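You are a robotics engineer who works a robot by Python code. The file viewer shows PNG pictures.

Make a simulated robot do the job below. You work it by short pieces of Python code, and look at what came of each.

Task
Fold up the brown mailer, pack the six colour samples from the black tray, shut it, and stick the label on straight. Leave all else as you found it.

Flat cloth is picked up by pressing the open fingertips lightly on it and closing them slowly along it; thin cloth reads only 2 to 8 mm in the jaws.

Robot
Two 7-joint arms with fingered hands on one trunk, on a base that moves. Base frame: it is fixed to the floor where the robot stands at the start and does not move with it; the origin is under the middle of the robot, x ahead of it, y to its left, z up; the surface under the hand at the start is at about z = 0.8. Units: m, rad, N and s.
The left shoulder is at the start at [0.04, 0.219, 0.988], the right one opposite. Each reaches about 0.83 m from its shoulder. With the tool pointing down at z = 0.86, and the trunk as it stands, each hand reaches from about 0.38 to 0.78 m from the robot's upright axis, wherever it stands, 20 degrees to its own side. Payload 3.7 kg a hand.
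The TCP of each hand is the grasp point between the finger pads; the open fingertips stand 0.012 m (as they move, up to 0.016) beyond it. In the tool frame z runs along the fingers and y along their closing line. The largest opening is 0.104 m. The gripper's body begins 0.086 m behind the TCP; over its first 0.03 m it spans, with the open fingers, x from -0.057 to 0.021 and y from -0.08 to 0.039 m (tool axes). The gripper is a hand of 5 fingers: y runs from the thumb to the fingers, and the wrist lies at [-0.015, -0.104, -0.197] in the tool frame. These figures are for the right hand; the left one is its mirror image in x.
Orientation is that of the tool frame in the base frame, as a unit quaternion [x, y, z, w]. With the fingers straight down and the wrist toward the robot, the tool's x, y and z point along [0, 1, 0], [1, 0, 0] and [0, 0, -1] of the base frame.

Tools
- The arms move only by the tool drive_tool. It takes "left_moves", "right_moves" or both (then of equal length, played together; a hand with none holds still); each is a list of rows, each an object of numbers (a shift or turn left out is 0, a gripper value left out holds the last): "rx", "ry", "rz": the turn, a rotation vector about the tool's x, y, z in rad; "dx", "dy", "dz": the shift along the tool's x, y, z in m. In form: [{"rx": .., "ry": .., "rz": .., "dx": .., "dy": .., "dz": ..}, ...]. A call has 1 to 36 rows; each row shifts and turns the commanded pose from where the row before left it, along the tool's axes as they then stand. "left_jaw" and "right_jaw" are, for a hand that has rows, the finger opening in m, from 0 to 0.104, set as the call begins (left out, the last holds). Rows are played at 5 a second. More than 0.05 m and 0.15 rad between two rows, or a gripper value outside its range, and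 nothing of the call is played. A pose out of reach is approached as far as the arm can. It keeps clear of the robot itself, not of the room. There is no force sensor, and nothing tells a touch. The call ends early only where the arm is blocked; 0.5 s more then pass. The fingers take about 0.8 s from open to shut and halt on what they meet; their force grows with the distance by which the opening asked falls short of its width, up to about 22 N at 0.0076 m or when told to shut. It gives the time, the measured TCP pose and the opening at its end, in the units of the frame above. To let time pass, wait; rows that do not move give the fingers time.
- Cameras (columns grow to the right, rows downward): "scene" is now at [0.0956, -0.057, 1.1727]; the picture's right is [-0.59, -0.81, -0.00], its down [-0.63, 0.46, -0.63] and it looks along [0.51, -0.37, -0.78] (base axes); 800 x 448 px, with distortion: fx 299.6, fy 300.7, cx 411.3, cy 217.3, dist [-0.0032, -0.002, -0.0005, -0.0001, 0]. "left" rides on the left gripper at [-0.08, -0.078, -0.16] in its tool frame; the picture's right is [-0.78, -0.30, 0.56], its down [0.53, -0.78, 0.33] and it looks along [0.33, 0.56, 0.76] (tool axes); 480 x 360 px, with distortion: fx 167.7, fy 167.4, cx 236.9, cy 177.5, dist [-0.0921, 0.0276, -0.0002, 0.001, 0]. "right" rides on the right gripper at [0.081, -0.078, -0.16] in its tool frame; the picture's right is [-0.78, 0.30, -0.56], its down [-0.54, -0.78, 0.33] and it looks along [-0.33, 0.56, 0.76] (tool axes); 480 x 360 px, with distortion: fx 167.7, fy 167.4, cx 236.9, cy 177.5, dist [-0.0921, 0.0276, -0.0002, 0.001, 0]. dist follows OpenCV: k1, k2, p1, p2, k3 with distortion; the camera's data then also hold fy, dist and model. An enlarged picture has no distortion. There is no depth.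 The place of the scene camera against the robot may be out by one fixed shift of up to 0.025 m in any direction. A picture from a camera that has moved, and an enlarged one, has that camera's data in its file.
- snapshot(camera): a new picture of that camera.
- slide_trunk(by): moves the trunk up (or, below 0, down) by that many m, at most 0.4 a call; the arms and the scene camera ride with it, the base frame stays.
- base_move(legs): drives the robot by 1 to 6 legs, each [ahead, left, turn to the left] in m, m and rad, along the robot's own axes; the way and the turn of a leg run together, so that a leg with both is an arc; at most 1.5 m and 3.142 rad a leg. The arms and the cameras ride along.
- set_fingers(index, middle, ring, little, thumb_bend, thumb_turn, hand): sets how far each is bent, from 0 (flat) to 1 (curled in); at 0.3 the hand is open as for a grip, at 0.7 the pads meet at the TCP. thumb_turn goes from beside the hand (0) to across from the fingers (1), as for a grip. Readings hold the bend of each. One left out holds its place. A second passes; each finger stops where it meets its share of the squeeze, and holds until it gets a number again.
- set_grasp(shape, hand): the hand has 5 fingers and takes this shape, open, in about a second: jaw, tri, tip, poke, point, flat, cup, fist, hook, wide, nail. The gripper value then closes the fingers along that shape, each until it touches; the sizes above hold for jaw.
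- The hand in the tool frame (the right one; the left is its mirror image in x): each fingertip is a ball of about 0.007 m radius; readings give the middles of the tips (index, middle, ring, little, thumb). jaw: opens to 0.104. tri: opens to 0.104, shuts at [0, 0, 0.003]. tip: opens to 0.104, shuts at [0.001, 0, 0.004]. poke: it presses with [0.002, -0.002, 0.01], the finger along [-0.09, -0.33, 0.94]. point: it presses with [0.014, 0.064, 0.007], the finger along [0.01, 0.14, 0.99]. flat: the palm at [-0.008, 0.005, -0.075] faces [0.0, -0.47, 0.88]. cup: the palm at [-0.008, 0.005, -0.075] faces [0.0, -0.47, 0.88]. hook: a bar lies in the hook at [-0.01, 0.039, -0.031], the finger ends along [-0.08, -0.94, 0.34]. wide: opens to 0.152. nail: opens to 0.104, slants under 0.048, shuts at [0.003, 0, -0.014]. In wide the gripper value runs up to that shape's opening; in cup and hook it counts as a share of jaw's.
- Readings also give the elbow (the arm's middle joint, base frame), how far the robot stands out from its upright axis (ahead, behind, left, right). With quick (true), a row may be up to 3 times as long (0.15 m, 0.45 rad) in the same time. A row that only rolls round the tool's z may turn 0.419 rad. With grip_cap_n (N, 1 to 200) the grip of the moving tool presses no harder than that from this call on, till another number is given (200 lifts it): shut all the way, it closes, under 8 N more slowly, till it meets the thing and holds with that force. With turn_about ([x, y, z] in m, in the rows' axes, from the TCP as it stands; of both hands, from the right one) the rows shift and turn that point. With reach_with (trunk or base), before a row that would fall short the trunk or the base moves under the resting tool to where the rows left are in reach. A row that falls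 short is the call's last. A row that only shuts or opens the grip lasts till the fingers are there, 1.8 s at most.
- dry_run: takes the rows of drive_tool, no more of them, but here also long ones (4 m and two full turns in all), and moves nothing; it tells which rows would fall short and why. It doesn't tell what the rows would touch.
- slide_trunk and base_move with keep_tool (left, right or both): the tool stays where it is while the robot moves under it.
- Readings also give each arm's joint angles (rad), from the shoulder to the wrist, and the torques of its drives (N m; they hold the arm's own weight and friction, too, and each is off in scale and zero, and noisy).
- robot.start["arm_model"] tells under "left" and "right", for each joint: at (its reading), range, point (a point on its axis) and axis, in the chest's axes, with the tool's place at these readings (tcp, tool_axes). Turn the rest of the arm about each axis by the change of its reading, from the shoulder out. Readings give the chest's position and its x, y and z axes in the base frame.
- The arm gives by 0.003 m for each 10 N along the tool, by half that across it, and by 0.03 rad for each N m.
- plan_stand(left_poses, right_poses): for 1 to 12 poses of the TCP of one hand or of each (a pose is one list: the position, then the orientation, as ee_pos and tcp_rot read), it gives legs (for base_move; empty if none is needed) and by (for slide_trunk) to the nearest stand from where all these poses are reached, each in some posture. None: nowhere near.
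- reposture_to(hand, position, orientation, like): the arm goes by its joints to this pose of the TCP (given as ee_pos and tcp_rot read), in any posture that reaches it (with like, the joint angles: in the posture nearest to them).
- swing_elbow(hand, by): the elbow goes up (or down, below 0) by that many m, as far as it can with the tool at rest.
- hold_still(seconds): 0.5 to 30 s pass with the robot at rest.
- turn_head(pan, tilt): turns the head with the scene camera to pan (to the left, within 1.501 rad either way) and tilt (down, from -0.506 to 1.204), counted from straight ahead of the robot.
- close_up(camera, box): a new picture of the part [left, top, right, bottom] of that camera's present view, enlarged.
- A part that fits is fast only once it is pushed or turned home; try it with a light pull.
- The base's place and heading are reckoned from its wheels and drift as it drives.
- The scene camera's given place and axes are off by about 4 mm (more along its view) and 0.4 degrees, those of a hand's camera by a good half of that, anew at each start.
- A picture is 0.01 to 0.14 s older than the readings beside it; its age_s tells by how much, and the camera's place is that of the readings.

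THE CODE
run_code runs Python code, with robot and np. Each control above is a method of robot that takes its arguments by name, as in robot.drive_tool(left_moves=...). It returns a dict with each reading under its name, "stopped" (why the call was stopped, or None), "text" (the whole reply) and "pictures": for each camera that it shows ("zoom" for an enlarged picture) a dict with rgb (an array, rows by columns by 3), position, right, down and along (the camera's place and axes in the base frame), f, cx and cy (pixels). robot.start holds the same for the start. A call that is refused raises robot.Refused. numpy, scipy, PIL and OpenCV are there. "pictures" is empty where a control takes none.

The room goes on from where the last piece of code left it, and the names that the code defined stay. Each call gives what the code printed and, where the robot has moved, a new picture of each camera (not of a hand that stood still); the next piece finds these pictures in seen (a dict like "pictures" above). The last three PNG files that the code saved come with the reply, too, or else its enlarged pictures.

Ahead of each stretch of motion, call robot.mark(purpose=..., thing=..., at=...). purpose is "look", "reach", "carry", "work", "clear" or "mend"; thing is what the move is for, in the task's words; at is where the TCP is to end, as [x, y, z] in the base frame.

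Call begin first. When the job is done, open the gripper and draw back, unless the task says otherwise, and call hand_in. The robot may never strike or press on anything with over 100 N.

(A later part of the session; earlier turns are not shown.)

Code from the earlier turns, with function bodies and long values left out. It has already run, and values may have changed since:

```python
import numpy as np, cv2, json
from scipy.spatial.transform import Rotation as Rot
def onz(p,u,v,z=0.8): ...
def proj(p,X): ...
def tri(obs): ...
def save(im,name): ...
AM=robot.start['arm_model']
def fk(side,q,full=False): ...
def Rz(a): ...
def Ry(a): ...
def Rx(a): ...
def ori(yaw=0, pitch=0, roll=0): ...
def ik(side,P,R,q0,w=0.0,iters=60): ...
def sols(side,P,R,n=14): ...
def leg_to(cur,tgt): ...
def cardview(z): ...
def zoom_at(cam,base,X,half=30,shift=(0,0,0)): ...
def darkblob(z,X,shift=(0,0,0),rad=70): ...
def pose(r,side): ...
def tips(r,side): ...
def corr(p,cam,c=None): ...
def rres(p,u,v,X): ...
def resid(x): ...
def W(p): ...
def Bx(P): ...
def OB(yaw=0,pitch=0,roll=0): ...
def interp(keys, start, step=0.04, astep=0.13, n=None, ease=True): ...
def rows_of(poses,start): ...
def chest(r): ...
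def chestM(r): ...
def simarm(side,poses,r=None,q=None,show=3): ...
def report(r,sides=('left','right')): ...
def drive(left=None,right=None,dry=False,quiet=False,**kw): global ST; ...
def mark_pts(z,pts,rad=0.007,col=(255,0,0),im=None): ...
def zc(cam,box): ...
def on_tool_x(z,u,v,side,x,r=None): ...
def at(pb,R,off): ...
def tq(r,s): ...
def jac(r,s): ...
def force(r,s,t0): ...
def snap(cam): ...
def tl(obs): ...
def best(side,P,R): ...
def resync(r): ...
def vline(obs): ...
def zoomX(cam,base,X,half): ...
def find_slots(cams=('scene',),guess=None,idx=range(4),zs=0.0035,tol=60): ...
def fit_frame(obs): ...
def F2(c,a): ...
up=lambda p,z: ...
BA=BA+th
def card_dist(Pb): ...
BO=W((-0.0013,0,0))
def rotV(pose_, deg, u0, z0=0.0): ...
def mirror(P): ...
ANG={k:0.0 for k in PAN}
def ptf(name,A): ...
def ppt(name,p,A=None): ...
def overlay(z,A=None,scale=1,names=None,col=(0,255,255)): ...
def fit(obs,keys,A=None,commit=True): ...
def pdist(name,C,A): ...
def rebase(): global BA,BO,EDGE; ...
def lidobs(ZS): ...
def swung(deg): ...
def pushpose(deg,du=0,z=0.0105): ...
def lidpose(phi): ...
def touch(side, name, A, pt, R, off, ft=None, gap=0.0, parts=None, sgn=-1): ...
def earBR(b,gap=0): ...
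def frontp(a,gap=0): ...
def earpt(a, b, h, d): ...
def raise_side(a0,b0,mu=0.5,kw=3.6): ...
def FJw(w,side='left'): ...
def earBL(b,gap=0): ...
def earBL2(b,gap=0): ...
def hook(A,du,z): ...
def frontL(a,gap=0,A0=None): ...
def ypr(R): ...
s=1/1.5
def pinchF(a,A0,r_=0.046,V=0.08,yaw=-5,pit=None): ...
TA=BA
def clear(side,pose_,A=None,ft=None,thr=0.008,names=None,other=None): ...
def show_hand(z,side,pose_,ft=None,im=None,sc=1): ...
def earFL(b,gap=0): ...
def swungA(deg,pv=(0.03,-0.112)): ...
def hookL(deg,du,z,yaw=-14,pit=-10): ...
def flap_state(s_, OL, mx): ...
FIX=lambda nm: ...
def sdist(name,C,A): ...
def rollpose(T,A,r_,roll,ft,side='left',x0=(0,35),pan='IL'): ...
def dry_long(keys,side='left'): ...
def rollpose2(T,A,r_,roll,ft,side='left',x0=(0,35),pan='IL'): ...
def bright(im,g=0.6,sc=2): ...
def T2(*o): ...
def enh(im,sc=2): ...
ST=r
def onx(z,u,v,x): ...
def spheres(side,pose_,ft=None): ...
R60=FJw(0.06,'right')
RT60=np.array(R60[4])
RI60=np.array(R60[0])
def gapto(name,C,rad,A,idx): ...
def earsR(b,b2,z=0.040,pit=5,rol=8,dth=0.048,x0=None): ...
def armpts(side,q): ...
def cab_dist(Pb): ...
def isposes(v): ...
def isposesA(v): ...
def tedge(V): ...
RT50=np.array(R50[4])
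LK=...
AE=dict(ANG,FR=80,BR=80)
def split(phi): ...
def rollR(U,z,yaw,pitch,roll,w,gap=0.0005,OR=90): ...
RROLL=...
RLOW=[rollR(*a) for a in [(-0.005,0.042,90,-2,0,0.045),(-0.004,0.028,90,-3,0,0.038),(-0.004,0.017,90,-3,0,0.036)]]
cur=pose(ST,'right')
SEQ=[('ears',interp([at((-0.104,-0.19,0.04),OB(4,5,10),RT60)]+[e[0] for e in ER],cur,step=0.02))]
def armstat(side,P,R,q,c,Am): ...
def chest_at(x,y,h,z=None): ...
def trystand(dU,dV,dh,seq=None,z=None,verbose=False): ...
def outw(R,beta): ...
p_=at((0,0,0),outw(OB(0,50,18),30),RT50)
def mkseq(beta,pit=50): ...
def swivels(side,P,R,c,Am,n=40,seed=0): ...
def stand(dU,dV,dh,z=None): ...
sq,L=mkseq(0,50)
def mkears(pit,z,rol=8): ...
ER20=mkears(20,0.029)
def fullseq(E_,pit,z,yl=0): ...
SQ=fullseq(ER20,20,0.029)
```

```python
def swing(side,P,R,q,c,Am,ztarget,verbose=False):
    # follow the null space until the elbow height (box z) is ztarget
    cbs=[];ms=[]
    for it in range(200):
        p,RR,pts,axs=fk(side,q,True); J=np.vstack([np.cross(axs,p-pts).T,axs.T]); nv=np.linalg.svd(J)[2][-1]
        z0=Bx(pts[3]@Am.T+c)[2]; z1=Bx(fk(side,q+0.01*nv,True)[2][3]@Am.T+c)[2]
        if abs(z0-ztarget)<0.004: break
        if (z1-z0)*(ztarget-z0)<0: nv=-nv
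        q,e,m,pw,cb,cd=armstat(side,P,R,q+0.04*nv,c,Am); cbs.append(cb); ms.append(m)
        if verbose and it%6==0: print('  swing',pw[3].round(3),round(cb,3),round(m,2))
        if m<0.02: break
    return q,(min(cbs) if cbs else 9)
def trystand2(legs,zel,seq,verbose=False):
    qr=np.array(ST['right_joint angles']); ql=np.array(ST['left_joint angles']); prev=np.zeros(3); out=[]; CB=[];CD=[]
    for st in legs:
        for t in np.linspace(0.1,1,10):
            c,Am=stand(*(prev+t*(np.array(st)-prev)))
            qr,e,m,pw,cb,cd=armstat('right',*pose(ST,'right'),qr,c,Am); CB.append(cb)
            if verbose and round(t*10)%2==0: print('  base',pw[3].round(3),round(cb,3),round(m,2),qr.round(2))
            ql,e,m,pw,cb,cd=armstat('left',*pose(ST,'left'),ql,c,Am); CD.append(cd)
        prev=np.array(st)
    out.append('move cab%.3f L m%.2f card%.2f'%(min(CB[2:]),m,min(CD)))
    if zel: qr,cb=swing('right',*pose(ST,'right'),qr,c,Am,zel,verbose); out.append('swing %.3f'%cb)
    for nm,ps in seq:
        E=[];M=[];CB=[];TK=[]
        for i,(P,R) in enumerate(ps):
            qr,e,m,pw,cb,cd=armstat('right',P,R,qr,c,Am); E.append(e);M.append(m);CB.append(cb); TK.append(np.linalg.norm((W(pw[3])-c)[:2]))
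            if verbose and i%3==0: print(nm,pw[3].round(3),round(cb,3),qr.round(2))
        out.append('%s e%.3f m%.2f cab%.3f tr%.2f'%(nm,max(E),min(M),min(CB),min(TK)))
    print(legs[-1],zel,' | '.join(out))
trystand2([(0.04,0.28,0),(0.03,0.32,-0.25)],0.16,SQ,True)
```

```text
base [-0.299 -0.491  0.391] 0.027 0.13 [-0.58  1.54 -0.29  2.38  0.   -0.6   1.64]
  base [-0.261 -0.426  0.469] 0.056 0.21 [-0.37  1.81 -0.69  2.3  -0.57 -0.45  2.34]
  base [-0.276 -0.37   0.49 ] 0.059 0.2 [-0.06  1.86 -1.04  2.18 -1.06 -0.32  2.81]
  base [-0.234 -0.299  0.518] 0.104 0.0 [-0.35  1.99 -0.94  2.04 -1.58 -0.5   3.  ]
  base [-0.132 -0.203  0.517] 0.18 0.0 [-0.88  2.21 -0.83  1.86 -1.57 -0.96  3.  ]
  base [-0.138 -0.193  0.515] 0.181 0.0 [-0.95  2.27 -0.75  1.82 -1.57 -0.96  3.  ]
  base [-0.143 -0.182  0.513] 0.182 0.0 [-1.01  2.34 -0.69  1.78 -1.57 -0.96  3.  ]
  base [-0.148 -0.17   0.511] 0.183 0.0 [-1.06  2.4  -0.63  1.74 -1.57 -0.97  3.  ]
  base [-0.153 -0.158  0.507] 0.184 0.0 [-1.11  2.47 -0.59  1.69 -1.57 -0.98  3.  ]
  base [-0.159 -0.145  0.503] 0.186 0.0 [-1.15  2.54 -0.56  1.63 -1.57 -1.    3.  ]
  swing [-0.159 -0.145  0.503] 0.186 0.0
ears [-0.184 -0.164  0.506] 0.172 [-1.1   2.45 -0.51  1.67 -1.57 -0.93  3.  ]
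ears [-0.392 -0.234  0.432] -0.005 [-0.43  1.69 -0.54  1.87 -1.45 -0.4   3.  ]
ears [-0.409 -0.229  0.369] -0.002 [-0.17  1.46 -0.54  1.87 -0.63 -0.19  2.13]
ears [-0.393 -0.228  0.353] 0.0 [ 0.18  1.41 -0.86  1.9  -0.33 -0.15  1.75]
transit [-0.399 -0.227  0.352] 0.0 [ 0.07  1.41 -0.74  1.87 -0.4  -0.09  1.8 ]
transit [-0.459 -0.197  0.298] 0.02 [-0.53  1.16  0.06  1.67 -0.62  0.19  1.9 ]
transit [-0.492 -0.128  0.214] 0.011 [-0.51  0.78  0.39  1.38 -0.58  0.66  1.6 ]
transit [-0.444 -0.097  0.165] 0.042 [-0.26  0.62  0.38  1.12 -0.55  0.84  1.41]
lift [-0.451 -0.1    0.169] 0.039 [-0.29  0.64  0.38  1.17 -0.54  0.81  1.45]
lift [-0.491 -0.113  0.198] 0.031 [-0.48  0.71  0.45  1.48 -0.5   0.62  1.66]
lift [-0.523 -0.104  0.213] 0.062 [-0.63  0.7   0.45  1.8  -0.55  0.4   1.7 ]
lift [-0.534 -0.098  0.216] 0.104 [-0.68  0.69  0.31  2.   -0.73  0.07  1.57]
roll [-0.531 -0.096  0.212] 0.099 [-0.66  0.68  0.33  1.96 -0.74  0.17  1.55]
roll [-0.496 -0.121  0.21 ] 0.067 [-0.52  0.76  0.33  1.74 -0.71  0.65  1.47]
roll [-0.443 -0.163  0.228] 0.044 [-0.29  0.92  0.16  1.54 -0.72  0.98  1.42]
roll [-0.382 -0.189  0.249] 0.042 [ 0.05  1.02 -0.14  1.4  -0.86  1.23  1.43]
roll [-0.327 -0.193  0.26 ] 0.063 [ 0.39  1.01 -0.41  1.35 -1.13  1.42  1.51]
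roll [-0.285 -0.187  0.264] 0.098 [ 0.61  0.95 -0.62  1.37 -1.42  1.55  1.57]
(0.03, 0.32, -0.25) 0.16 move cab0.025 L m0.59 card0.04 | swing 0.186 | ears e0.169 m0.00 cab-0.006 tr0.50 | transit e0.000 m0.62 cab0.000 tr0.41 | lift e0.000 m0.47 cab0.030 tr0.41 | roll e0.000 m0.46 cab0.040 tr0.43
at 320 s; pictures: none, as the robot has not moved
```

```python
def simplan(steps,verbose=False):
    q={s_:np.array(ST[s_+'_joint angles']) for s_ in ('left','right')}; cp={s_:pose(ST,s_) for s_ in q}; prev=np.zeros(3); c,Am=stand(*prev); out=[]
    for kind,a in steps:
        CB=[];M=[];E=[];CD=[];ML=[]
        if kind=='base':
            for t in np.linspace(0.05,1,20):
                c,Am=stand(*(prev+t*(np.array(a)-prev)))
                q['right'],e,m,pw,cb,cd=armstat('right',*cp['right'],q['right'],c,Am); CB.append(cb);M.append(m);E.append(e)
                q['left'],e,m,pl,cb,cd=armstat('left',*cp['left'],q['left'],c,Am); CD.append(cd);ML.append(m)
            prev=np.array(a); out.append('base cab%.3f m%.2f L m%.2f card%.3f'%(min(CB[4:]),min(M),min(ML),min(CD)))
            if verbose: print('base',pw[3].round(3),q['right'].round(2),'L',pl[3].round(3),q['left'].round(2))
        elif kind=='swing':
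            q['right'],cb=swing('right',*cp['right'],q['right'],c,Am,a,verbose); out.append('swing %.3f'%cb)
        else:
            for i,(P,R) in enumerate(a):
                q['right'],e,m,pw,cb,cd=armstat('right',P,R,q['right'],c,Am); CB.append(cb);M.append(m);E.append(e)
                if verbose and i%4==0: print(kind,pw[3].round(3),round(cb,3),q['right'].round(2))
            cp['right']=a[-1]; out.append('%s e%.3f m%.2f cab%.3f'%(kind,max(E),min(M),min(CB)))
    print(' | '.join(out))
ER10=mkears(10,0.036)
SQ=fullseq(ER10,10,0.036)
for s1 in [(0.04,0.10,0),(0.04,0.14,0),(0.03,0.12,0.1)]:
  for s2 in [(0.03,0.38,-0.3),(0.02,0.34,-0.2),(0.02,0.36,-0.12)]:
    print(s1,s2); simplan([('base',s1),SQ[0],('base',s2)]+SQ[1:])
simplan([('base',(0.04,0.12,0)),SQ[0],('base',(0.03,0.36,-0.25))]+SQ[1:],True)
```

```text
(0.04, 0.1, 0) (0.03, 0.38, -0.3)
base cab0.009 m0.09 L m0.68 card0.100 | ears e0.000 m0.03 cab0.047 | base cab-0.015 m0.11 L m0.46 card0.043 | transit e0.000 m0.00 cab0.024 | lift e0.000 m0.00 cab0.042 | roll e0.000 m0.19 cab0.073
(0.04, 0.1, 0) (0.02, 0.34, -0.2)
base cab0.009 m0.09 L m0.68 card0.100 | ears e0.000 m0.03 cab0.047 | base cab-0.007 m0.11 L m0.47 card0.057 | transit e0.000 m0.00 cab0.010 | lift e0.000 m0.00 cab0.029 | roll e0.000 m0.21 cab0.046
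(0.04, 0.1, 0) (0.02, 0.36, -0.12)
base cab0.009 m0.09 L m0.68 card0.100 | ears e0.000 m0.03 cab0.047 | base cab0.031 m0.11 L m0.31 card0.066 | transit e0.003 m0.00 cab0.038 | lift e0.000 m0.00 cab0.035 | roll e0.000 m0.08 cab0.038
(0.04, 0.14, 0) (0.03, 0.38, -0.3)
base cab0.013 m0.09 L m0.72 card0.089 | ears e0.000 m0.09 cab0.064 | base cab-0.008 m0.14 L m0.46 card0.043 | transit e0.000 m0.00 cab0.024 | lift e0.000 m0.00 cab0.042 | roll e0.000 m0.19 cab0.073
(0.04, 0.14, 0) (0.02, 0.34, -0.2)
base cab0.013 m0.09 L m0.72 card0.089 | ears e0.000 m0.09 cab0.064 | base cab-0.002 m0.13 L m0.47 card0.057 | transit e0.000 m0.00 cab0.010 | lift e0.000 m0.00 cab0.029 | roll e0.000 m0.21 cab0.046
(0.04, 0.14, 0) (0.02, 0.36, -0.12)
base cab0.013 m0.09 L m0.72 card0.089 | ears e0.000 m0.09 cab0.064 | base cab0.034 m0.13 L m0.31 card0.066 | transit e0.001 m0.00 cab0.038 | lift e0.000 m0.00 cab0.035 | roll e0.000 m0.08 cab0.038
(0.03, 0.12, 0.1) (0.03, 0.38, -0.3)
base cab0.023 m0.09 L m0.79 card0.107 | ears e0.000 m0.05 cab0.089 | base cab-0.003 m0.10 L m0.46 card0.042 | transit e0.000 m0.00 cab0.024 | lift e0.000 m0.00 cab0.042 | roll e0.000 m0.19 cab0.073
(0.03, 0.12, 0.1) (0.02, 0.34, -0.2)
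base cab0.023 m0.09 L m0.79 card0.107 | ears e0.000 m0.05 cab0.089 | base cab0.001 m0.10 L m0.47 card0.057 | transit e0.000 m0.00 cab0.010 | lift e0.000 m0.00 cab0.029 | roll e0.000 m0.21 cab0.046
(0.03, 0.12, 0.1) (0.02, 0.36, -0.12)
base cab0.023 m0.09 L m0.79 card0.107 | ears e0.000 m0.05 cab0.089 | base cab0.044 m0.10 L m0.31 card0.068 | transit e0.003 m0.00 cab0.038 | lift e0.000 m0.00 cab0.035 | roll e0.000 m0.08 cab0.038
base [-0.237 -0.416  0.483] [-0.34  1.86 -0.82  2.32 -0.79 -0.5   2.53] L [-0.118  0.481  0.233] [ 0.87  0.52 -1.36  1.81  1.24 -1.02 -0.53]
ears [-0.238 -0.418  0.472] 0.081 [-0.37  1.83 -0.82  2.36 -0.75 -0.61  2.46]
ears [-0.273 -0.425  0.368] 0.061 [-0.32  1.47 -0.64  2.42 -0.28 -0.92  1.86]
ears [-0.275 -0.398  0.28 ] 0.061 [-0.11  1.17 -0.69  2.41 -0.09 -1.02  1.46]
base [-0.386 -0.191  0.364] [ 0.38  1.43 -0.95  1.84  1.05 -0.24  0.44] L [-0.037  0.508  0.22 ] [ 0.9   0.06 -1.36  1.42  0.99 -1.01 -0.18]
transit [-0.387 -0.192  0.368] 0.038 [ 0.4   1.45 -0.99  1.8   1.2  -0.2   0.32]
transit [-0.421 -0.183  0.347] 0.033 [-0.33  1.38 -0.21  1.43  2.86 -0.38 -1.38]
transit [-0.455 -0.102  0.209] 0.024 [-0.34  0.82  0.24  1.04  2.86 -0.87 -1.81]
lift [-0.43  -0.099  0.196] 0.045 [-0.21  0.79  0.2   0.96  2.86 -0.89 -1.81]
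lift [-0.489 -0.103  0.229] 0.042 [-0.52  0.85  0.41  1.43  2.86 -0.62 -1.57]
lift [-0.524 -0.076  0.226] 0.106 [-0.66  0.76  0.38  1.84  2.69 -0.23 -1.72]
roll [-0.522 -0.077  0.225] 0.109 [-0.65  0.76  0.36  1.85  2.66 -0.25 -1.76]
roll [-0.467 -0.122  0.239] 0.066 [-0.43  0.94  0.23  1.52  2.65 -0.83 -1.82]
roll [-0.387 -0.156  0.262] 0.067 [ 0.04  1.08 -0.16  1.26  2.47 -1.24 -1.82]
roll [-0.316 -0.159  0.273] 0.097 [ 0.49  1.03 -0.5   1.18  2.07 -1.49 -1.75]
roll [-0.275 -0.148  0.273] 0.131 [ 0.68  0.95 -0.71  1.19  1.7  -1.55 -1.74]
base cab0.011 m0.09 L m0.70 card0.094 | ears e0.000 m0.05 cab0.058 | base cab-0.007 m0.12 L m0.46 card0.047 | transit e0.000 m0.00 cab0.017 | lift e0.000 m0.00 cab0.036 | roll e0.000 m0.21 cab0.060
at 320 s; pictures: none, as the robot has not moved
```

```python
for s2 in [(0.05,0.31,-0.05),(0.04,0.33,-0.1),(0.06,0.34,-0.1)]:
  for ze in (0.2,0.14):
    print(s2,ze); simplan([('base',(0.04,0.14,0)),SQ[0],('base',s2),('swing',ze)]+SQ[1:])
simplan([('base',(0.04,0.14,0)),SQ[0],('base',(0.05,0.33,-0.08)),('swing',0.15)]+SQ[1:],True)
print('single stage')
simplan([('base',(0.05,0.33,-0.08)),('swing',0.15)]+SQ,True)
```

```text
(0.05, 0.31, -0.05) 0.2
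base cab0.013 m0.09 L m0.72 card0.089 | ears e0.000 m0.09 cab0.064 | base cab0.067 m0.13 L m0.41 card0.058 | swing 0.008 | transit e0.038 m0.00 cab0.002 | lift e0.027 m0.00 cab0.031 | roll e0.094 m0.00 cab0.042
(0.05, 0.31, -0.05) 0.14
base cab0.013 m0.09 L m0.72 card0.089 | ears e0.000 m0.09 cab0.064 | base cab0.067 m0.13 L m0.41 card0.058 | swing 0.008 | transit e0.038 m0.00 cab0.002 | lift e0.027 m0.00 cab0.031 | roll e0.094 m0.00 cab0.042
(0.04, 0.33, -0.1) 0.2
base cab0.013 m0.09 L m0.72 card0.089 | ears e0.000 m0.09 cab0.064 | base cab0.050 m0.13 L m0.40 card0.058 | swing 0.021 | transit e0.000 m0.00 cab0.014 | lift e0.000 m0.01 cab0.014 | roll e0.000 m0.10 cab0.016
(0.04, 0.33, -0.1) 0.14
base cab0.013 m0.09 L m0.72 card0.089 | ears e0.000 m0.09 cab0.064 | base cab0.050 m0.13 L m0.40 card0.058 | swing 0.021 | transit e0.000 m0.00 cab0.014 | lift e0.000 m0.01 cab0.014 | roll e0.000 m0.10 cab0.016
(0.06, 0.34, -0.1) 0.2
base cab0.013 m0.09 L m0.72 card0.089 | ears e0.000 m0.09 cab0.064 | base cab0.064 m0.13 L m0.38 card0.048 | swing 0.031 | transit e0.000 m0.02 cab0.030 | lift e0.000 m0.03 cab0.030 | roll e0.000 m0.14 cab0.032
(0.06, 0.34, -0.1) 0.14
base cab0.013 m0.09 L m0.72 card0.089 | ears e0.000 m0.09 cab0.064 | base cab0.064 m0.13 L m0.38 card0.048 | swing 0.031 | transit e0.000 m0.02 cab0.030 | lift e0.000 m0.03 cab0.030 | roll e0.000 m0.14 cab0.032
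base [-0.244 -0.395  0.491] [-0.25  1.88 -0.93  2.28 -0.93 -0.45  2.67] L [-0.11   0.485  0.229] [ 0.88  0.46 -1.37  1.79  1.21 -1.02 -0.49]
ears [-0.243 -0.397  0.483] 0.081 [-0.28  1.86 -0.92  2.31 -0.87 -0.56  2.59]
ears [-0.264 -0.407  0.398] 0.069 [-0.28  1.57 -0.72  2.39 -0.34 -0.86  2.  ]
ears [-0.272 -0.39   0.31 ] 0.065 [-0.11  1.28 -0.7   2.39 -0.1  -0.95  1.55]
base [-0.293 -0.22   0.454] [-0.05  1.74 -0.89  2.04 -0.82 -0.3   2.51] L [-0.053  0.505  0.216] [ 0.89 -0.02 -1.42  1.44  1.01 -1.03 -0.25]
  swing [-0.294 -0.22   0.453] 0.07 0.47
  swing [-0.302 -0.221  0.447] 0.064 0.48
  swing [-0.308 -0.221  0.442] 0.058 0.48
  swing [-0.313 -0.222  0.438] 0.053 0.48
  swing [-0.318 -0.222  0.434] 0.049 0.48
  swing [-0.323 -0.222  0.43 ] 0.046 0.48
  swing [-0.328 -0.222  0.426] 0.042 0.48
  swing [-0.332 -0.221  0.421] 0.039 0.48
  swing [-0.337 -0.221  0.417] 0.036 0.48
  swing [-0.342 -0.22   0.412] 0.033 0.44
  swing [-0.347 -0.22   0.407] 0.03 0.33
  swing [-0.352 -0.219  0.401] 0.027 0.25
  swing [-0.357 -0.218  0.395] 0.025 0.17
  swing [-0.363 -0.216  0.388] 0.023 0.1
  swing [-0.37  -0.214  0.38 ] 0.022 0.04
transit [-0.374 -0.213  0.382] 0.021 [ 1.81  1.84 -2.49  2.    0.65 -0.18  0.81]
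transit [-0.363 -0.217  0.419] 0.022 [ 1.29  1.8  -2.21  1.63  0.79  0.42  0.84]
transit [-0.257 -0.211  0.344] 0.056 [ 0.81  1.33 -2.57  1.21  1.74  1.6   0.53]
lift [-0.245 -0.206  0.334] 0.082 [ 0.81  1.28 -2.54  1.16  1.8   1.6   0.56]
lift [-0.348 -0.22   0.415] 0.029 [ 1.18  1.73 -2.44  1.59  1.39  1.22  0.52]
lift [-0.364 -0.217  0.419] 0.022 [ 1.22  1.78 -2.44  1.97  1.58  1.06 -0.14]
roll [-0.359 -0.218  0.418] 0.024 [ 1.22  1.77 -2.45  1.98  1.56  1.05 -0.22]
roll [-0.34  -0.221  0.414] 0.034 [ 1.17  1.71 -2.29  1.7   0.93  1.04  0.22]
roll [-0.312 -0.222  0.407] 0.054 [ 1.19  1.63 -2.07  1.51  0.29  1.05  0.63]
roll [-0.278 -0.221  0.4  ] 0.084 [ 1.29  1.53 -1.92  1.49 -0.38  1.06  1.05]
roll [-0.235 -0.214  0.392] 0.126 [ 1.35  1.39 -1.93  1.52 -0.88  1.03  1.32]
base cab0.013 m0.09 L m0.72 card0.089 | ears e0.000 m0.09 cab0.064 | base cab0.064 m0.13 L m0.38 card0.056 | swing 0.021 | transit e0.000 m0.00 cab0.020 | lift e0.000 m0.01 cab0.020 | roll e0.000 m0.12 cab0.024
single stage
base [-0.114 -0.145  0.496] [-1.11  2.33 -0.78  1.68 -1.57 -1.13  3.  ] L [-0.052  0.505  0.218] [ 0.9  -0.02 -1.43  1.44  1.01 -1.02 -0.24]
  swing [-0.114 -0.145  0.496] 0.183 0.0
ears [-0.14  -0.162  0.505] 0.172 [-1.    2.25 -0.77  1.73 -1.57 -1.03  3.  ]
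ears [-0.332 -0.219  0.456] 0.041 [ 0.57  1.78 -1.52  1.93 -1.16 -0.23  2.87]
ears [-0.309 -0.221  0.442] 0.057 [ 0.33  1.71 -1.23  2.03 -0.62 -0.28  2.3 ]
transit [-0.314 -0.221  0.442] 0.053 [ 0.42  1.72 -1.32  2.   -0.83 -0.22  2.48]
transit [-0.22  -0.204  0.478] 0.143 [-0.8   1.95 -0.69  1.64 -1.57 -0.94  3.  ]
transit [-0.325 -0.216  0.352] 0.044 [-0.45  1.42 -0.96  1.24 -1.75 -1.33  3.  ]
lift [-0.297 -0.214  0.343] 0.069 [ 0.14  1.4  -1.59  1.19 -1.63 -1.4   3.  ]
lift [-0.309 -0.222  0.432] 0.057 [ 0.13  1.69 -1.54  1.6  -1.61 -1.36  3.  ]
lift [-0.309 -0.222  0.435] 0.057 [ 0.15  1.7  -1.52  1.97 -1.45 -1.26  3.  ]
roll [-0.309 -0.222  0.432] 0.057 [ 0.15  1.69 -1.52  1.98 -1.48 -1.24  2.93]
roll [-0.247 -0.216  0.442] 0.114 [-0.9   1.81 -0.56  1.7  -1.86 -1.36  3.  ]
roll [-0.132 -0.165  0.473] 0.23 [-1.15  2.22 -0.5   1.53 -1.91 -1.58  3.  ]
roll [-0.063 -0.09   0.505] 0.306 [-1.15  2.56 -0.63  1.51 -1.98 -1.48  3.  ]
roll [-0.061 -0.088  0.505] 0.307 [-1.15  2.57 -0.52  1.54 -2.17 -1.06  3.  ]
base cab0.025 m0.00 L m0.38 card0.055 | swing 0.183 | ears e0.149 m0.00 cab0.037 | transit e0.138 m0.00 cab0.044 | lift e0.142 m0.00 cab0.056 | roll e0.082 m0.00 cab0.057
at 320 s; pictures: none, as the robot has not moved
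```

```python
def go_stand(dU,dV,dh,keep=None):
    x0,y0,h0=ST['robot x, y, heading']; d=Rz(BA)@np.array([dU,dV,0]); leg=leg_to((x0,y0,h0),(x0+d[0],y0+d[1],h0+dh))
    r=robot.base_move(legs=[leg],keep_tool=keep) if keep else robot.base_move(legs=[leg])
    return r
def armrep(r):
    for s_ in ('left','right'):
        c,Am=chestM(r); pw=Bx(fk(s_,np.array(r[s_+'_joint angles']),True)[2]@Am.T+c); seg=np.vstack([np.linspace(pw[1],pw[3],8),np.linspace(pw[3],pw[5],8)])
        print(s_,'shoulder',pw[1].round(3),'elbow',pw[3].round(3),'cab %.3f card %.3f'%((cab_dist(seg)-0.06).min(),(card_dist(seg)-0.055).min()))
robot.mark(purpose='mend',thing='stand clear of the cabinet',at=list(ST['right_ee_pos']))
r=go_stand(0.05,0.15,0,'both'); ST=r; print(r['stopped'],r['clock'],r['robot x, y, heading']); report(r); resync(r); armrep(r)
z=zc('scene',[380,170,680,340]); save(overlay(z,ANG,1.5),'a.png')
```

```text
None 323.5 [-0.0899, -0.0555, -0.12]
left tcp [-0.0052  0.1214  0.0158] meas-cmd mm [-0.5 -3.   6.3] rot [-0.007 -0.009 -0.007] w 0.0053 elbow [-0.104  0.489  0.226] q [ 0.85  0.44 -1.37  1.82  1.15 -1.03 -0.44]
   tips [[-0.0109, 0.1123, 0.0116], [0.0051, 0.1122, 0.0122], [0.0212, 0.1126, 0.0172], [0.0375, 0.1128, 0.0285], [-0.0055, 0.1315, 0.0144]]
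right tcp [-0.0657 -0.2067  0.0479] meas-cmd mm [ 0.3 -0.6  0. ] rot [0.001 0.004 0.001] w 0.0592 elbow [-0.231 -0.385  0.499] q [-0.24  1.91 -0.99  2.28 -1.05 -0.49  2.78]
   tips [[-0.0296, -0.1955, 0.0475], [-0.0281, -0.2116, 0.0435], [-0.0242, -0.2278, 0.0434], [-0.0204, -0.2456, 0.0508], [-0.1037, -0.2108, 0.043]]
left shoulder [-0.317  0.356  0.414] elbow [-0.103  0.491  0.222] cab 0.589 card 0.083
right shoulder [-0.285 -0.081  0.415] elbow [-0.23  -0.382  0.5  ] cab 0.096 card 0.606
at 323 s; pictures: scene, a.png
```

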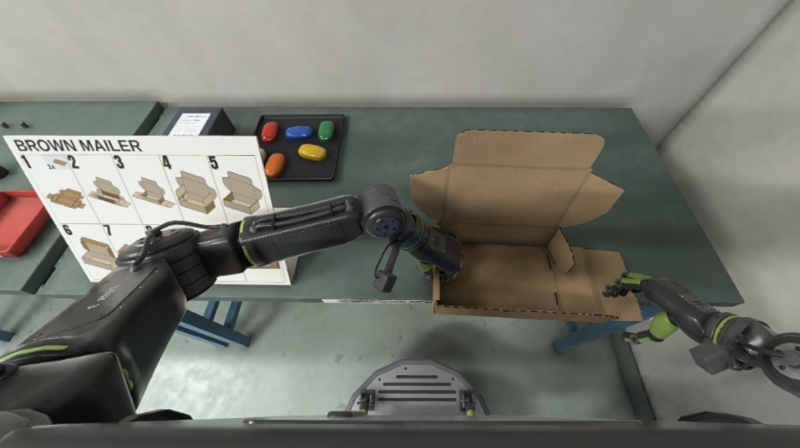

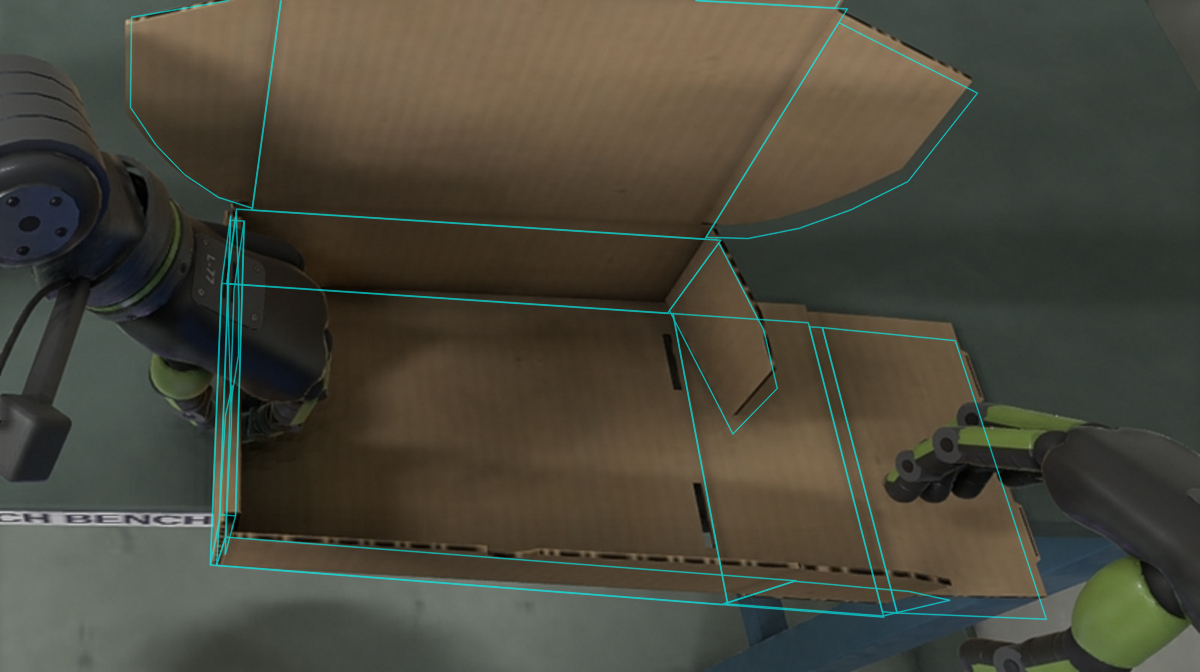

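```python
obs=[(z,672*s,362*s,'base',(0.042,-0.1194)),(z,704*s,515*s,'base',(-0.042,-0.1194)),(z,952*s,323*s,'IR',(0.074,-0.278)),(z,1045*s,597*s,'IR',(-0.074,-0.278)),(z,216*s,565*s,'base',(-0.079,0.126)),(z,806*s,305*s,'OR',(0.079,-0.2))]
A=fit(obs,['x','y','yaw'],commit=False)
save(overlay(z,A,1.5),'a.png')
cur=pose(ST,'right')
def simplan2(steps):
    q={s_:np.array(ST[s_+'_joint angles']) for s_ in ('left','right')}; cp={s_:pose(ST,s_) for s_ in q}; prev=np.zeros(3); c,Am=stand(*prev)
    CB=[];M=[];E=[];CD=[];ML=[];DQ=[]
    for kind,a in steps:
        if kind=='base':
            for t in np.linspace(0.0625,1,16):
                c,Am=stand(*(prev+t*(np.array(a)-prev))); q0=q['right']
                q['right'],e,m,pw,cb,cd=armstat('right',*cp['right'],q['right'],c,Am); CB.append(cb);M.append(m);E.append(e); DQ.append(np.abs(q['right']-q0).max())
                if round(t*16)%4==0: q['left'],e,m,pl,cb,cd=armstat('left',*cp['left'],q['left'],c,Am); CD.append(cd);ML.append(m)
            prev=np.array(a)
        else:
            for P,R in a:
                q0=q['right']; q['right'],e,m,pw,cb,cd=armstat('right',P,R,q['right'],c,Am); CB.append(cb);M.append(m);E.append(e); DQ.append(np.abs(q['right']-q0).max())
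            cp['right']=a[-1]
        if max(E)>0.005: return None
    return dict(cab=round(min(CB),3),m=round(min(M),2),card=round(min(CD),3),ml=round(min(ML),2),dq=round(max(DQ),2))
ER15=mkears(15,0.032); SQ=fullseq(ER15,15,0.032)
import time; t0_=time.time(); res=[]
for order in (0,1):
  for dU in (-0.03,0.02):
    for dV in (0.2,0.26,0.32):
      for dh in (-0.15,-0.3,-0.45):
        st=(dU,dV,dh); o=simplan2([SQ[0],('base',st)]+SQ[1:] if order else [('base',st)]+SQ)
        if o: print(order,st,o)
print(time.time()-t0_)
```

```text
{'x': 0.0039, 'y': -0.0023, 'yaw': 1.4} res mm [0.2 0.1 1.1 0.7 1.4 1.8]
0 (-0.03, 0.2, -0.3) {'cab': np.float64(-0.052), 'm': np.float64(0.0), 'card': np.float64(0.045), 'ml': np.float64(0.53), 'dq': np.float64(1.2)}
0 (-0.03, 0.2, -0.45) {'cab': np.float64(-0.058), 'm': np.float64(0.0), 'card': np.float64(0.025), 'ml': np.float64(0.71), 'dq': np.float64(0.97)}
0 (0.02, 0.2, -0.45) {'cab': np.float64(-0.052), 'm': np.float64(0.0), 'card': np.float64(-0.014), 'ml': np.float64(0.68), 'dq': np.float64(0.62)}
1 (-0.03, 0.2, -0.3) {'cab': np.float64(-0.016), 'm': np.float64(0.1), 'card': np.float64(0.045), 'ml': np.float64(0.53), 'dq': np.float64(0.3)}
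1 (-0.03, 0.2, -0.45) {'cab': np.float64(-0.031), 'm': np.float64(0.0), 'card': np.float64(0.025), 'ml': np.float64(0.71), 'dq': np.float64(0.5)}
1 (-0.03, 0.26, -0.3) {'cab': np.float64(0.001), 'm': np.float64(0.08), 'card': np.float64(0.05), 'ml': np.float64(0.34), 'dq': np.float64(0.5)}
1 (0.02, 0.2, -0.3) {'cab': np.float64(0.004), 'm': np.float64(0.1), 'card': np.float64(0.012), 'ml': np.float64(0.54), 'dq': np.float64(0.4)}
1 (0.02, 0.2, -0.45) {'cab': np.float64(-0.022), 'm': np.float64(0.0), 'card': np.float64(-0.014), 'ml': np.float64(0.68), 'dq': np.float64(0.48)}
1 (0.02, 0.26, -0.45) {'cab': np.float64(-0.008), 'm': np.float64(0.0), 'card': np.float64(-0.006), 'ml': np.float64(0.51), 'dq': np.float64(0.5)}
13.683205842971802
at 323 s; pictures: a.png
```

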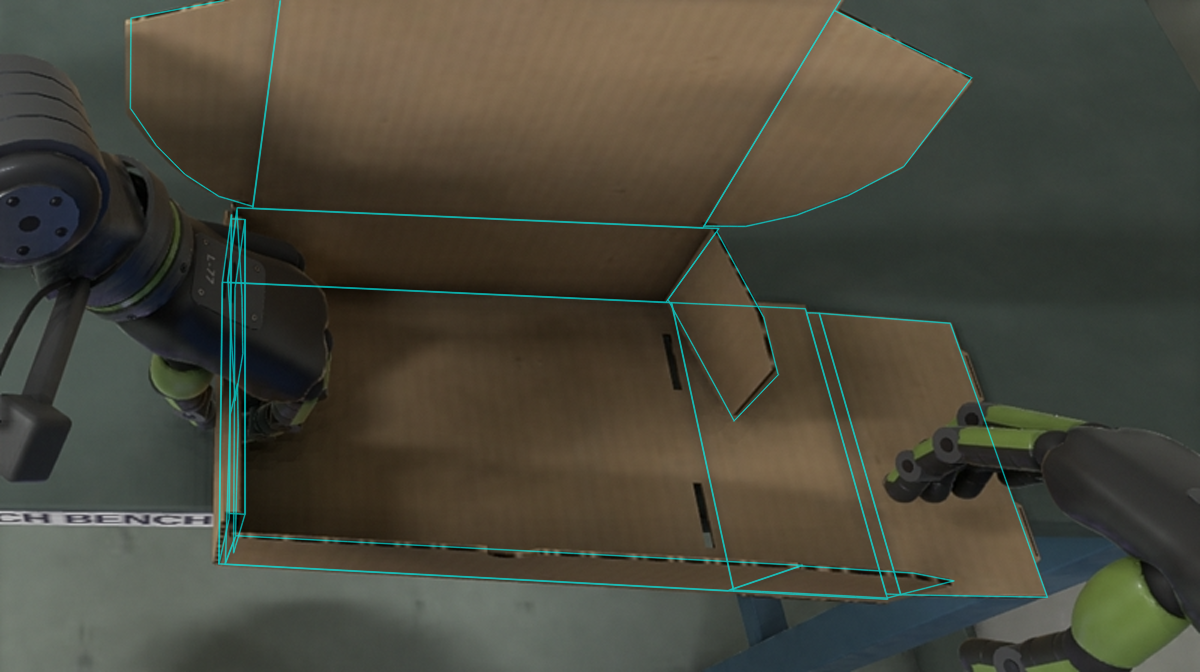

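```python
ANG.update({k:A[k] for k in ('x','y','yaw')}); rebase()
print('edge',[round(tedge(V),4) for V in (-0.256,0,0.12)])
_cab=cab_dist; _card=card_dist
SHV=Rz(TA-BA)@np.array([0,1,0.])
def setshift(S):
    global cab_dist,card_dist
    cab_dist=lambda P:_cab(np.atleast_2d(P)+S*SHV); card_dist=lambda P:_card(np.atleast_2d(P)+S*SHV)
ER15=mkears(15,0.032); 
LK=[((-0.064,-0.256,-0.018),(0,50,18),(0,0,0))]+LK[1:]
RROLL=[rollR(*a) for a in [(-0.058,0.060,8,47,4,0.06),(-0.050,0.060,28,46,0,0.06),(-0.038,0.060,48,40,-4,0.06),(-0.024,0.059,66,28,-5,0.06),(-0.012,0.057,80,13,-3,0.06),(-0.006,0.054,88,2,0,0.06)]]
RLOW=[rollR(*a) for a in [(-0.005,0.042,90,-2,0,0.045),(-0.004,0.028,90,-3,0,0.038),(-0.004,0.017,90,-3,0,0.036)]]
SQ=fullseq(ER15,15,0.032)
C_,r__,n_=spheres('left',pose(ST,'left'))
for S_ in (0.1,0.14,0.18):
    setshift(S_); print('S',S_,'hand-card %.3f'%(card_dist(C_)-r__).min()); armrep(ST)
    for ze in (None,0.22,0.15): simplan([SQ[0]]+([('swing',ze)] if ze else [])+SQ[1:])
setshift(0.14); simplan([SQ[0],('swing',0.2)]+SQ[1:],True)
setshift(0)
```

```text
frame [ 0.2206 -0.2515  0.8   ] -9.617805266052738 edge -0.0509195069779241
edge [np.float64(-0.0438), np.float64(-0.0497), np.float64(-0.0525)]
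V -0.1358 phi 13 cost 0.00 gaps [ 0. 16. 33. 51.] r [30. 25. 22. 27.] U [ -7.  -4.  -5. -11.] {'FR': ('tip4', 3), 'OR': ('tip4', 1), 'TR': ('th', 2), 'IR': ('tip0', 0)}
V -0.1358 phi 44 cost 0.00 gaps [ 0. 11. 24. 43.] r [34. 24. 14. 10.] U [-6.  2.  8.  7.] {'FR': ('tip4', 3), 'OR': ('tip4', 1), 'IR': ('tip0', 0)}
V -0.1358 phi 66 cost 0.00 gaps [ 0.  6. 15. 31.] r [43. 33. 23. 14.] U [-6.  7. 18. 22.] {'FR': ('tip4', 2), 'OR': ('tip4', 1), 'IR': ('tip0', 0)}
V -0.1358 phi 87 cost 0.00 gaps [ 0.  2.  7. 21.] r [51. 44. 36. 27.] U [-5. 11. 25. 35.] {'FR': ('tip4', 2), 'OR': ('tip4', 1), 'IR': ('tip0', 0)}
V -0.1358 phi 106 cost 0.00 gaps [ 0.  0.  4. 15.] r [58. 55. 50. 42.] U [-6. 11. 27. 40.] {'FR': ('tip4', 1), 'OR': ('tip4', 1), 'IR': ('tip1', 0)}
V -0.1358 phi 120 cost 0.00 gaps [ 1.  0.  3. 14.] r [63. 63. 60. 54.] U [-9.  8. 25. 39.] {'FR': ('tip4', 2), 'OR': ('tip4', 1), 'TR': ('th', 4), 'IR': ('tip1', 0)}
V -0.1358 phi 141 cost 0.00 gaps [ 0.  0.  3. 12.] r [58. 58. 55. 46.] U [-11.   6.  23.  37.] {'FR': ('tip4', 1), 'OR': ('tip4', 1), 'IR': ('tip1', 0)}
V -0.1358 phi 153 cost 0.00 gaps [0. 0. 2. 9.] r [64. 64. 61. 50.] U [-10.   7.  24.  38.] {'FR': ('tip4', 1), 'BR': ('tip4', 5), 'OR': ('tip4', 1), 'TR': ('th', 6), 'IR': ('tip1', 0)}
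V -0.1362 phi 159 cost 0.00 gaps [ 0. -0.  2.  8.] r [72. 72. 69. 57.] U [-10.   7.  24.  38.] {'base': ('tip1', 3), 'FR': ('tip4', 2), 'BR': ('tip4', 5), 'OR': ('th', 1), 'TR': ('th', 1), 'IR': ('tip1', 0), 'table': ('tip1', 6)}
S 0.1 hand-card 0.086
left shoulder [-0.312  0.366  0.414] elbow [-0.095  0.496  0.222] cab 0.674 card 0.053
right shoulder [-0.291 -0.072  0.415] elbow [-0.243 -0.374  0.5  ] cab 0.110 card 0.536
ears e0.000 m0.13 cab0.084 | transit e0.019 m0.00 cab0.053 | lift e0.023 m0.00 cab0.059 | roll e0.031 m0.00 cab0.062
ears e0.000 m0.13 cab0.084 | swing -0.001 | transit e0.000 m0.03 cab0.008 | lift e0.000 m0.07 cab0.054 | roll e0.015 m0.00 cab-0.035
ears e0.000 m0.13 cab0.084 | swing -0.001 | transit e0.015 m0.00 cab0.014 | lift e0.000 m0.00 cab0.034 | roll e0.015 m0.00 cab-0.037
S 0.14 hand-card 0.058
left shoulder [-0.312  0.366  0.414] elbow [-0.095  0.496  0.222] cab 0.706 card 0.040
right shoulder [-0.291 -0.072  0.415] elbow [-0.243 -0.374  0.5  ] cab 0.115 card 0.511
ears e0.000 m0.13 cab0.087 | transit e0.019 m0.00 cab0.059 | lift e0.023 m0.00 cab0.064 | roll e0.031 m0.00 cab0.066
ears e0.000 m0.13 cab0.087 | swing 0.029 | transit e0.000 m0.03 cab0.048 | lift e0.000 m0.07 cab0.093 | roll e0.015 m0.00 cab-0.000
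ears e0.000 m0.13 cab0.087 | swing 0.029 | transit e0.015 m0.00 cab0.054 | lift e0.000 m0.00 cab0.073 | roll e0.015 m0.00 cab-0.002
S 0.18 hand-card 0.039
left shoulder [-0.312  0.366  0.414] elbow [-0.095  0.496  0.222] cab 0.739 card 0.028
right shoulder [-0.291 -0.072  0.415] elbow [-0.243 -0.374  0.5  ] cab 0.127 card 0.488
ears e0.000 m0.13 cab0.100 | transit e0.019 m0.00 cab0.077 | lift e0.023 m0.00 cab0.080 | roll e0.031 m0.00 cab0.082
ears e0.000 m0.13 cab0.100 | swing 0.061 | transit e0.000 m0.03 cab0.088 | lift e0.000 m0.07 cab0.131 | roll e0.015 m0.00 cab0.034
ears e0.000 m0.13 cab0.100 | swing 0.061 | transit e0.015 m0.00 cab0.094 | lift e0.000 m0.00 cab0.112 | roll e0.015 m0.00 cab0.032
ears [-0.245 -0.377  0.491] 0.113 [-0.25  1.88 -1.01  2.29 -1.04 -0.57  2.74]
ears [-0.263 -0.388  0.413] 0.093 [-0.22  1.62 -0.92  2.36 -0.64 -0.89  2.24]
ears [-0.27  -0.381  0.345] 0.088 [-0.11  1.4  -0.83  2.37 -0.37 -0.84  1.8 ]
  swing [-0.271 -0.38   0.341] 0.087 0.15
  swing [-0.282 -0.379  0.333] 0.076 0.15
  swing [-0.297 -0.375  0.321] 0.063 0.15
  swing [-0.316 -0.369  0.306] 0.048 0.15
  swing [-0.337 -0.359  0.287] 0.034 0.15
  swing [-0.359 -0.345  0.268] 0.029 0.15
  swing [-0.378 -0.328  0.247] 0.034 0.15
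  swing [-0.395 -0.306  0.227] 0.05 0.15
  swing [-0.41  -0.281  0.208] 0.074 0.15
transit [-0.422 -0.276  0.209] 0.079 [-0.68  0.66  0.12  2.36  0.29 -0.72  0.56]
transit [-0.472 -0.303  0.294] 0.055 [-1.09  0.75  0.45  2.14  0.53 -0.1   0.56]
transit [-0.49  -0.251  0.243] 0.087 [-0.95  0.55  0.25  1.71  0.45  0.65  0.51]
lift [-0.487 -0.255  0.244] 0.085 [-0.95  0.56  0.28  1.76  0.47  0.6   0.52]
lift [-0.52  -0.244  0.278] 0.103 [-1.12  0.5   0.43  2.11  0.56  0.4   0.53]
lift [-0.537 -0.147  0.228] 0.202 [-0.99  0.18  0.28  2.33  0.34  0.06  0.17]
roll [-0.534 -0.153  0.226] 0.2 [-0.98  0.2   0.26  2.32  0.3   0.05  0.13]
roll [-0.455 -0.316  0.294] 0.041 [-1.06  0.82  0.24  2.17  0.35  0.35  0.29]
roll [-0.33  -0.384  0.37 ] 0.029 [-1.15  1.33  0.32  2.06  0.21  0.48  0.54]
roll [-0.228 -0.383  0.417] 0.128 [-1.13  1.68  0.4   2.01 -0.39  0.47  1.2 ]
roll [-0.111 -0.328  0.468] 0.238 [-1.15  2.14  0.3   1.95 -0.53  0.38  1.42]
ears e0.000 m0.13 cab0.087 | swing 0.029 | transit e0.000 m0.01 cab0.055 | lift e0.000 m0.04 cab0.082 | roll e0.015 m0.00 cab-0.003
at 323 s; pictures: none, as the robot has not moved
```

```python
def simplan3(steps):
    q={s_:np.array(ST[s_+'_joint angles']) for s_ in ('left','right')}; cp={s_:pose(ST,s_) for s_ in q}; prev=np.zeros(3); c,Am=stand(*prev)
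    SR=[];SL=[];M=[];ML=[1];DQ=[]
    def st(side,P,R):
        q0=q[side]; q[side],e,m,pts=ik(side,Am.T@(P-c),Am.T@R,q0); pw=Bx(pts@Am.T+c)
        seg=np.vstack([np.linspace(pw[1],pw[3],6),np.linspace(pw[3],pw[5],6)])
        if side=='right': SR.append(seg); M.append(m); DQ.append(np.abs(q[side]-q0).max())
        else: SL.append(seg); ML.append(m)
        return e
    st('left',*cp['left'])
    for kind,a in steps:
        if kind=='base':
            for t in np.linspace(0.1,1,10):
                c,Am=stand(*(prev+t*(np.array(a)-prev)))
                if st('right',*cp['right'])>0.003: return None
                if round(t*10)%5==0: st('left',*cp['left'])
            prev=np.array(a)
        elif kind=='swing':
            for it in range(150):
                p,RR,pts,axs=fk('right',q['right'],True); J=np.vstack([np.cross(axs,p-pts).T,axs.T]); nv=np.linalg.svd(J)[2][-1]
                z0=Bx(pts[3]@Am.T+c)[2]; z1=Bx(fk('right',q['right']+0.01*nv,True)[2][3]@Am.T+c)[2]
                if z0<a: break
                q['right']=q['right']+0.1*nv*np.sign(z0-z1); st('right',*cp['right'])
                if M[-1]<0.03: return None
        else:
            for P,R in a:
                if st('right',P,R)>0.003: return None
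            cp['right']=a[-1]
    SR=np.vstack(SR); SL=np.vstack(SL)
    return dict(m=round(float(min(M)),2),ml=round(float(min(ML)),2),dq=round(float(max(DQ)),2),cab=[round(float(_cab(SR+S*SHV).min()-0.06),3) for S in (0,0.06,0.12)],card=[round(float(_card(SL+S*SHV).min()-0.055),3) for S in (0,0.06,0.12)])
rs=np.random.RandomState(1); res=[]; t0_=time.time()
while time.time()-t0_<100:
    st_=(round(rs.uniform(-0.07,0.03),3),round(rs.uniform(0.0,0.28),3),round(rs.uniform(-0.5,0.0),2)); ze=rs.choice([0,0.25,0.2,0.15]); order=rs.randint(3)
    sw=[('swing',ze)] if ze else []
    steps=[SQ[0],('base',st_)]+sw+SQ[1:] if order==1 else ([('base',st_)]+sw+SQ if order==0 else [SQ[0]]+sw+[('base',st_)]+SQ[1:])
    o=simplan3(steps)
    if o: res.append((order,st_,ze,o))
print(len(res))
for k in range(3):
    print('S',k*0.06)
    for e in sorted(res,key=lambda e:-min(e[3]['cab'][k]-0.03,e[3]['card'][k]-0.03,(e[3]['m']-0.06)/2,(0.6-e[3]['dq'])/5))[:5]: print('  ',e)
```

```text
257
S 0.0
   (1, (-0.01, 0.21, -0.18), np.float64(0.25), {'m': 0.13, 'ml': 0.38, 'dq': 0.49, 'cab': [0.026, 0.051, 0.076], 'card': [0.053, 0.045, 0.037]})
   (1, (-0.068, 0.193, -0.06), np.float64(0.15), {'m': 0.13, 'ml': 0.24, 'dq': 0.2, 'cab': [0.025, 0.051, 0.076], 'card': [0.081, 0.064, 0.046]})
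   (1, (-0.048, 0.259, -0.16), np.float64(0.2), {'m': 0.13, 'ml': 0.15, 'dq': 0.33, 'cab': [0.024, 0.05, 0.075], 'card': [0.069, 0.055, 0.042]})
   (1, (0.002, 0.261, -0.26), np.float64(0.15), {'m': 0.07, 'ml': 0.3, 'dq': 0.24, 'cab': [0.022, 0.049, 0.074], 'card': [0.046, 0.04, 0.035]})
   (1, (-0.013, 0.264, -0.24), np.float64(0.0), {'m': 0.1, 'ml': 0.26, 'dq': 0.32, 'cab': [0.021, 0.048, 0.074], 'card': [0.055, 0.047, 0.038]})
S 0.06
   (1, (-0.068, 0.193, -0.06), np.float64(0.15), {'m': 0.13, 'ml': 0.24, 'dq': 0.2, 'cab': [0.025, 0.051, 0.076], 'card': [0.081, 0.064, 0.046]})
   (1, (-0.048, 0.259, -0.16), np.float64(0.2), {'m': 0.13, 'ml': 0.15, 'dq': 0.33, 'cab': [0.024, 0.05, 0.075], 'card': [0.069, 0.055, 0.042]})
   (1, (-0.013, 0.264, -0.24), np.float64(0.0), {'m': 0.1, 'ml': 0.26, 'dq': 0.32, 'cab': [0.021, 0.048, 0.074], 'card': [0.055, 0.047, 0.038]})
   (1, (-0.026, 0.237, -0.2), np.float64(0.0), {'m': 0.13, 'ml': 0.3, 'dq': 0.24, 'cab': [0.019, 0.046, 0.073], 'card': [0.061, 0.051, 0.04]})
   (1, (-0.01, 0.21, -0.18), np.float64(0.25), {'m': 0.13, 'ml': 0.38, 'dq': 0.49, 'cab': [0.026, 0.051, 0.076], 'card': [0.053, 0.045, 0.037]})
S 0.12
   (1, (-0.059, 0.115, -0.06), np.float64(0.15), {'m': 0.13, 'ml': 0.5, 'dq': 0.28, 'cab': [-0.035, 0.016, 0.063], 'card': [0.083, 0.065, 0.047]})
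   (1, (-0.068, 0.193, -0.06), np.float64(0.15), {'m': 0.13, 'ml': 0.24, 'dq': 0.2, 'cab': [0.025, 0.051, 0.076], 'card': [0.081, 0.064, 0.046]})
   (1, (-0.06, 0.182, -0.15), np.float64(0.2), {'m': 0.13, 'ml': 0.4, 'dq': 0.24, 'cab': [-0.003, 0.029, 0.063], 'card': [0.074, 0.059, 0.044]})
   (1, (-0.064, 0.244, -0.15), np.float64(0.25), {'m': 0.13, 'ml': 0.18, 'dq': 0.45, 'cab': [0.015, 0.044, 0.072], 'card': [0.074, 0.059, 0.044]})
   (1, (-0.06, 0.239, -0.15), np.float64(0.2), {'m': 0.13, 'ml': 0.2, 'dq': 0.42, 'cab': [0.016, 0.044, 0.073], 'card': [0.073, 0.058, 0.044]})
at 323 s; pictures: none, as the robot has not moved
```

```python
x0,y0,h0=ST['robot x, y, heading']; PL=np.array(ST['left_ee_pos']); dh=-0.052
PLn=PL+0.08*Rz(TA)@np.array([0,1,0.]); Rr=Rz(np.degrees(dh)); pos=PLn-Rr@(PL-np.array([x0,y0,0]))
leg=leg_to((x0,y0,h0),(pos[0],pos[1],h0+dh)); print(leg)
robot.mark(purpose='mend',thing='mailer, away from the cabinet',at=PLn.tolist())
r=robot.base_move(legs=[leg]); ST=r; resync(r); print(r['stopped'],r['clock'],r['robot x, y, heading'])
PL2=np.array(r['left_ee_pos']); dh=r['robot x, y, heading'][2]-h0; Rr=Rz(np.degrees(dh))
BO=PL2+Rr@(BO-PL); BO[2]=0.8; BA+=np.degrees(dh); print(BO,BA); report(r); armrep(r)
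z=zc('scene',[380,170,680,340]); save(overlay(z,ANG,1.5),'a.png')
```

```text
[0.0016452171601906921, 0.0972509384779525, -0.05199999999999999]
None 325.2 [-0.08, 0.0399, -0.171]
[ 0.226 -0.171  0.8  ] -12.539890021219938
left tcp [-0.0061  0.1239  0.0153] meas-cmd mm [0. 0. 0.] rot [ 0. -0.  0.] w 0.0054 elbow [-0.094  0.492  0.224] q [ 0.85  0.45 -1.37  1.82  1.15 -1.03 -0.44]
   tips [[-0.012, 0.1149, 0.0111], [0.004, 0.1144, 0.0117], [0.0207, 0.1156, 0.0145], [0.0354, 0.1161, 0.0277], [-0.0061, 0.134, 0.0139]]
right tcp [-0.0761 -0.2032  0.0479] meas-cmd mm [0. 0. 0.] rot [-0.  0.  0.] w 0.0592 elbow [-0.244 -0.375  0.5  ] q [-0.24  1.91 -0.99  2.28 -1.05 -0.49  2.78]
   tips [[-0.0398, -0.1929, 0.0476], [-0.0387, -0.209, 0.0436], [-0.0353, -0.2253, 0.0435], [-0.0319, -0.2432, 0.0509], [-0.1142, -0.2063, 0.0429]]
left shoulder [-0.313  0.364  0.414] elbow [-0.096  0.494  0.222] cab 0.659 card 0.053
right shoulder [-0.292 -0.074  0.414] elbow [-0.245 -0.376  0.5  ] cab 0.084 card 0.548
at 325 s; pictures: scene, right, left, a.png
```

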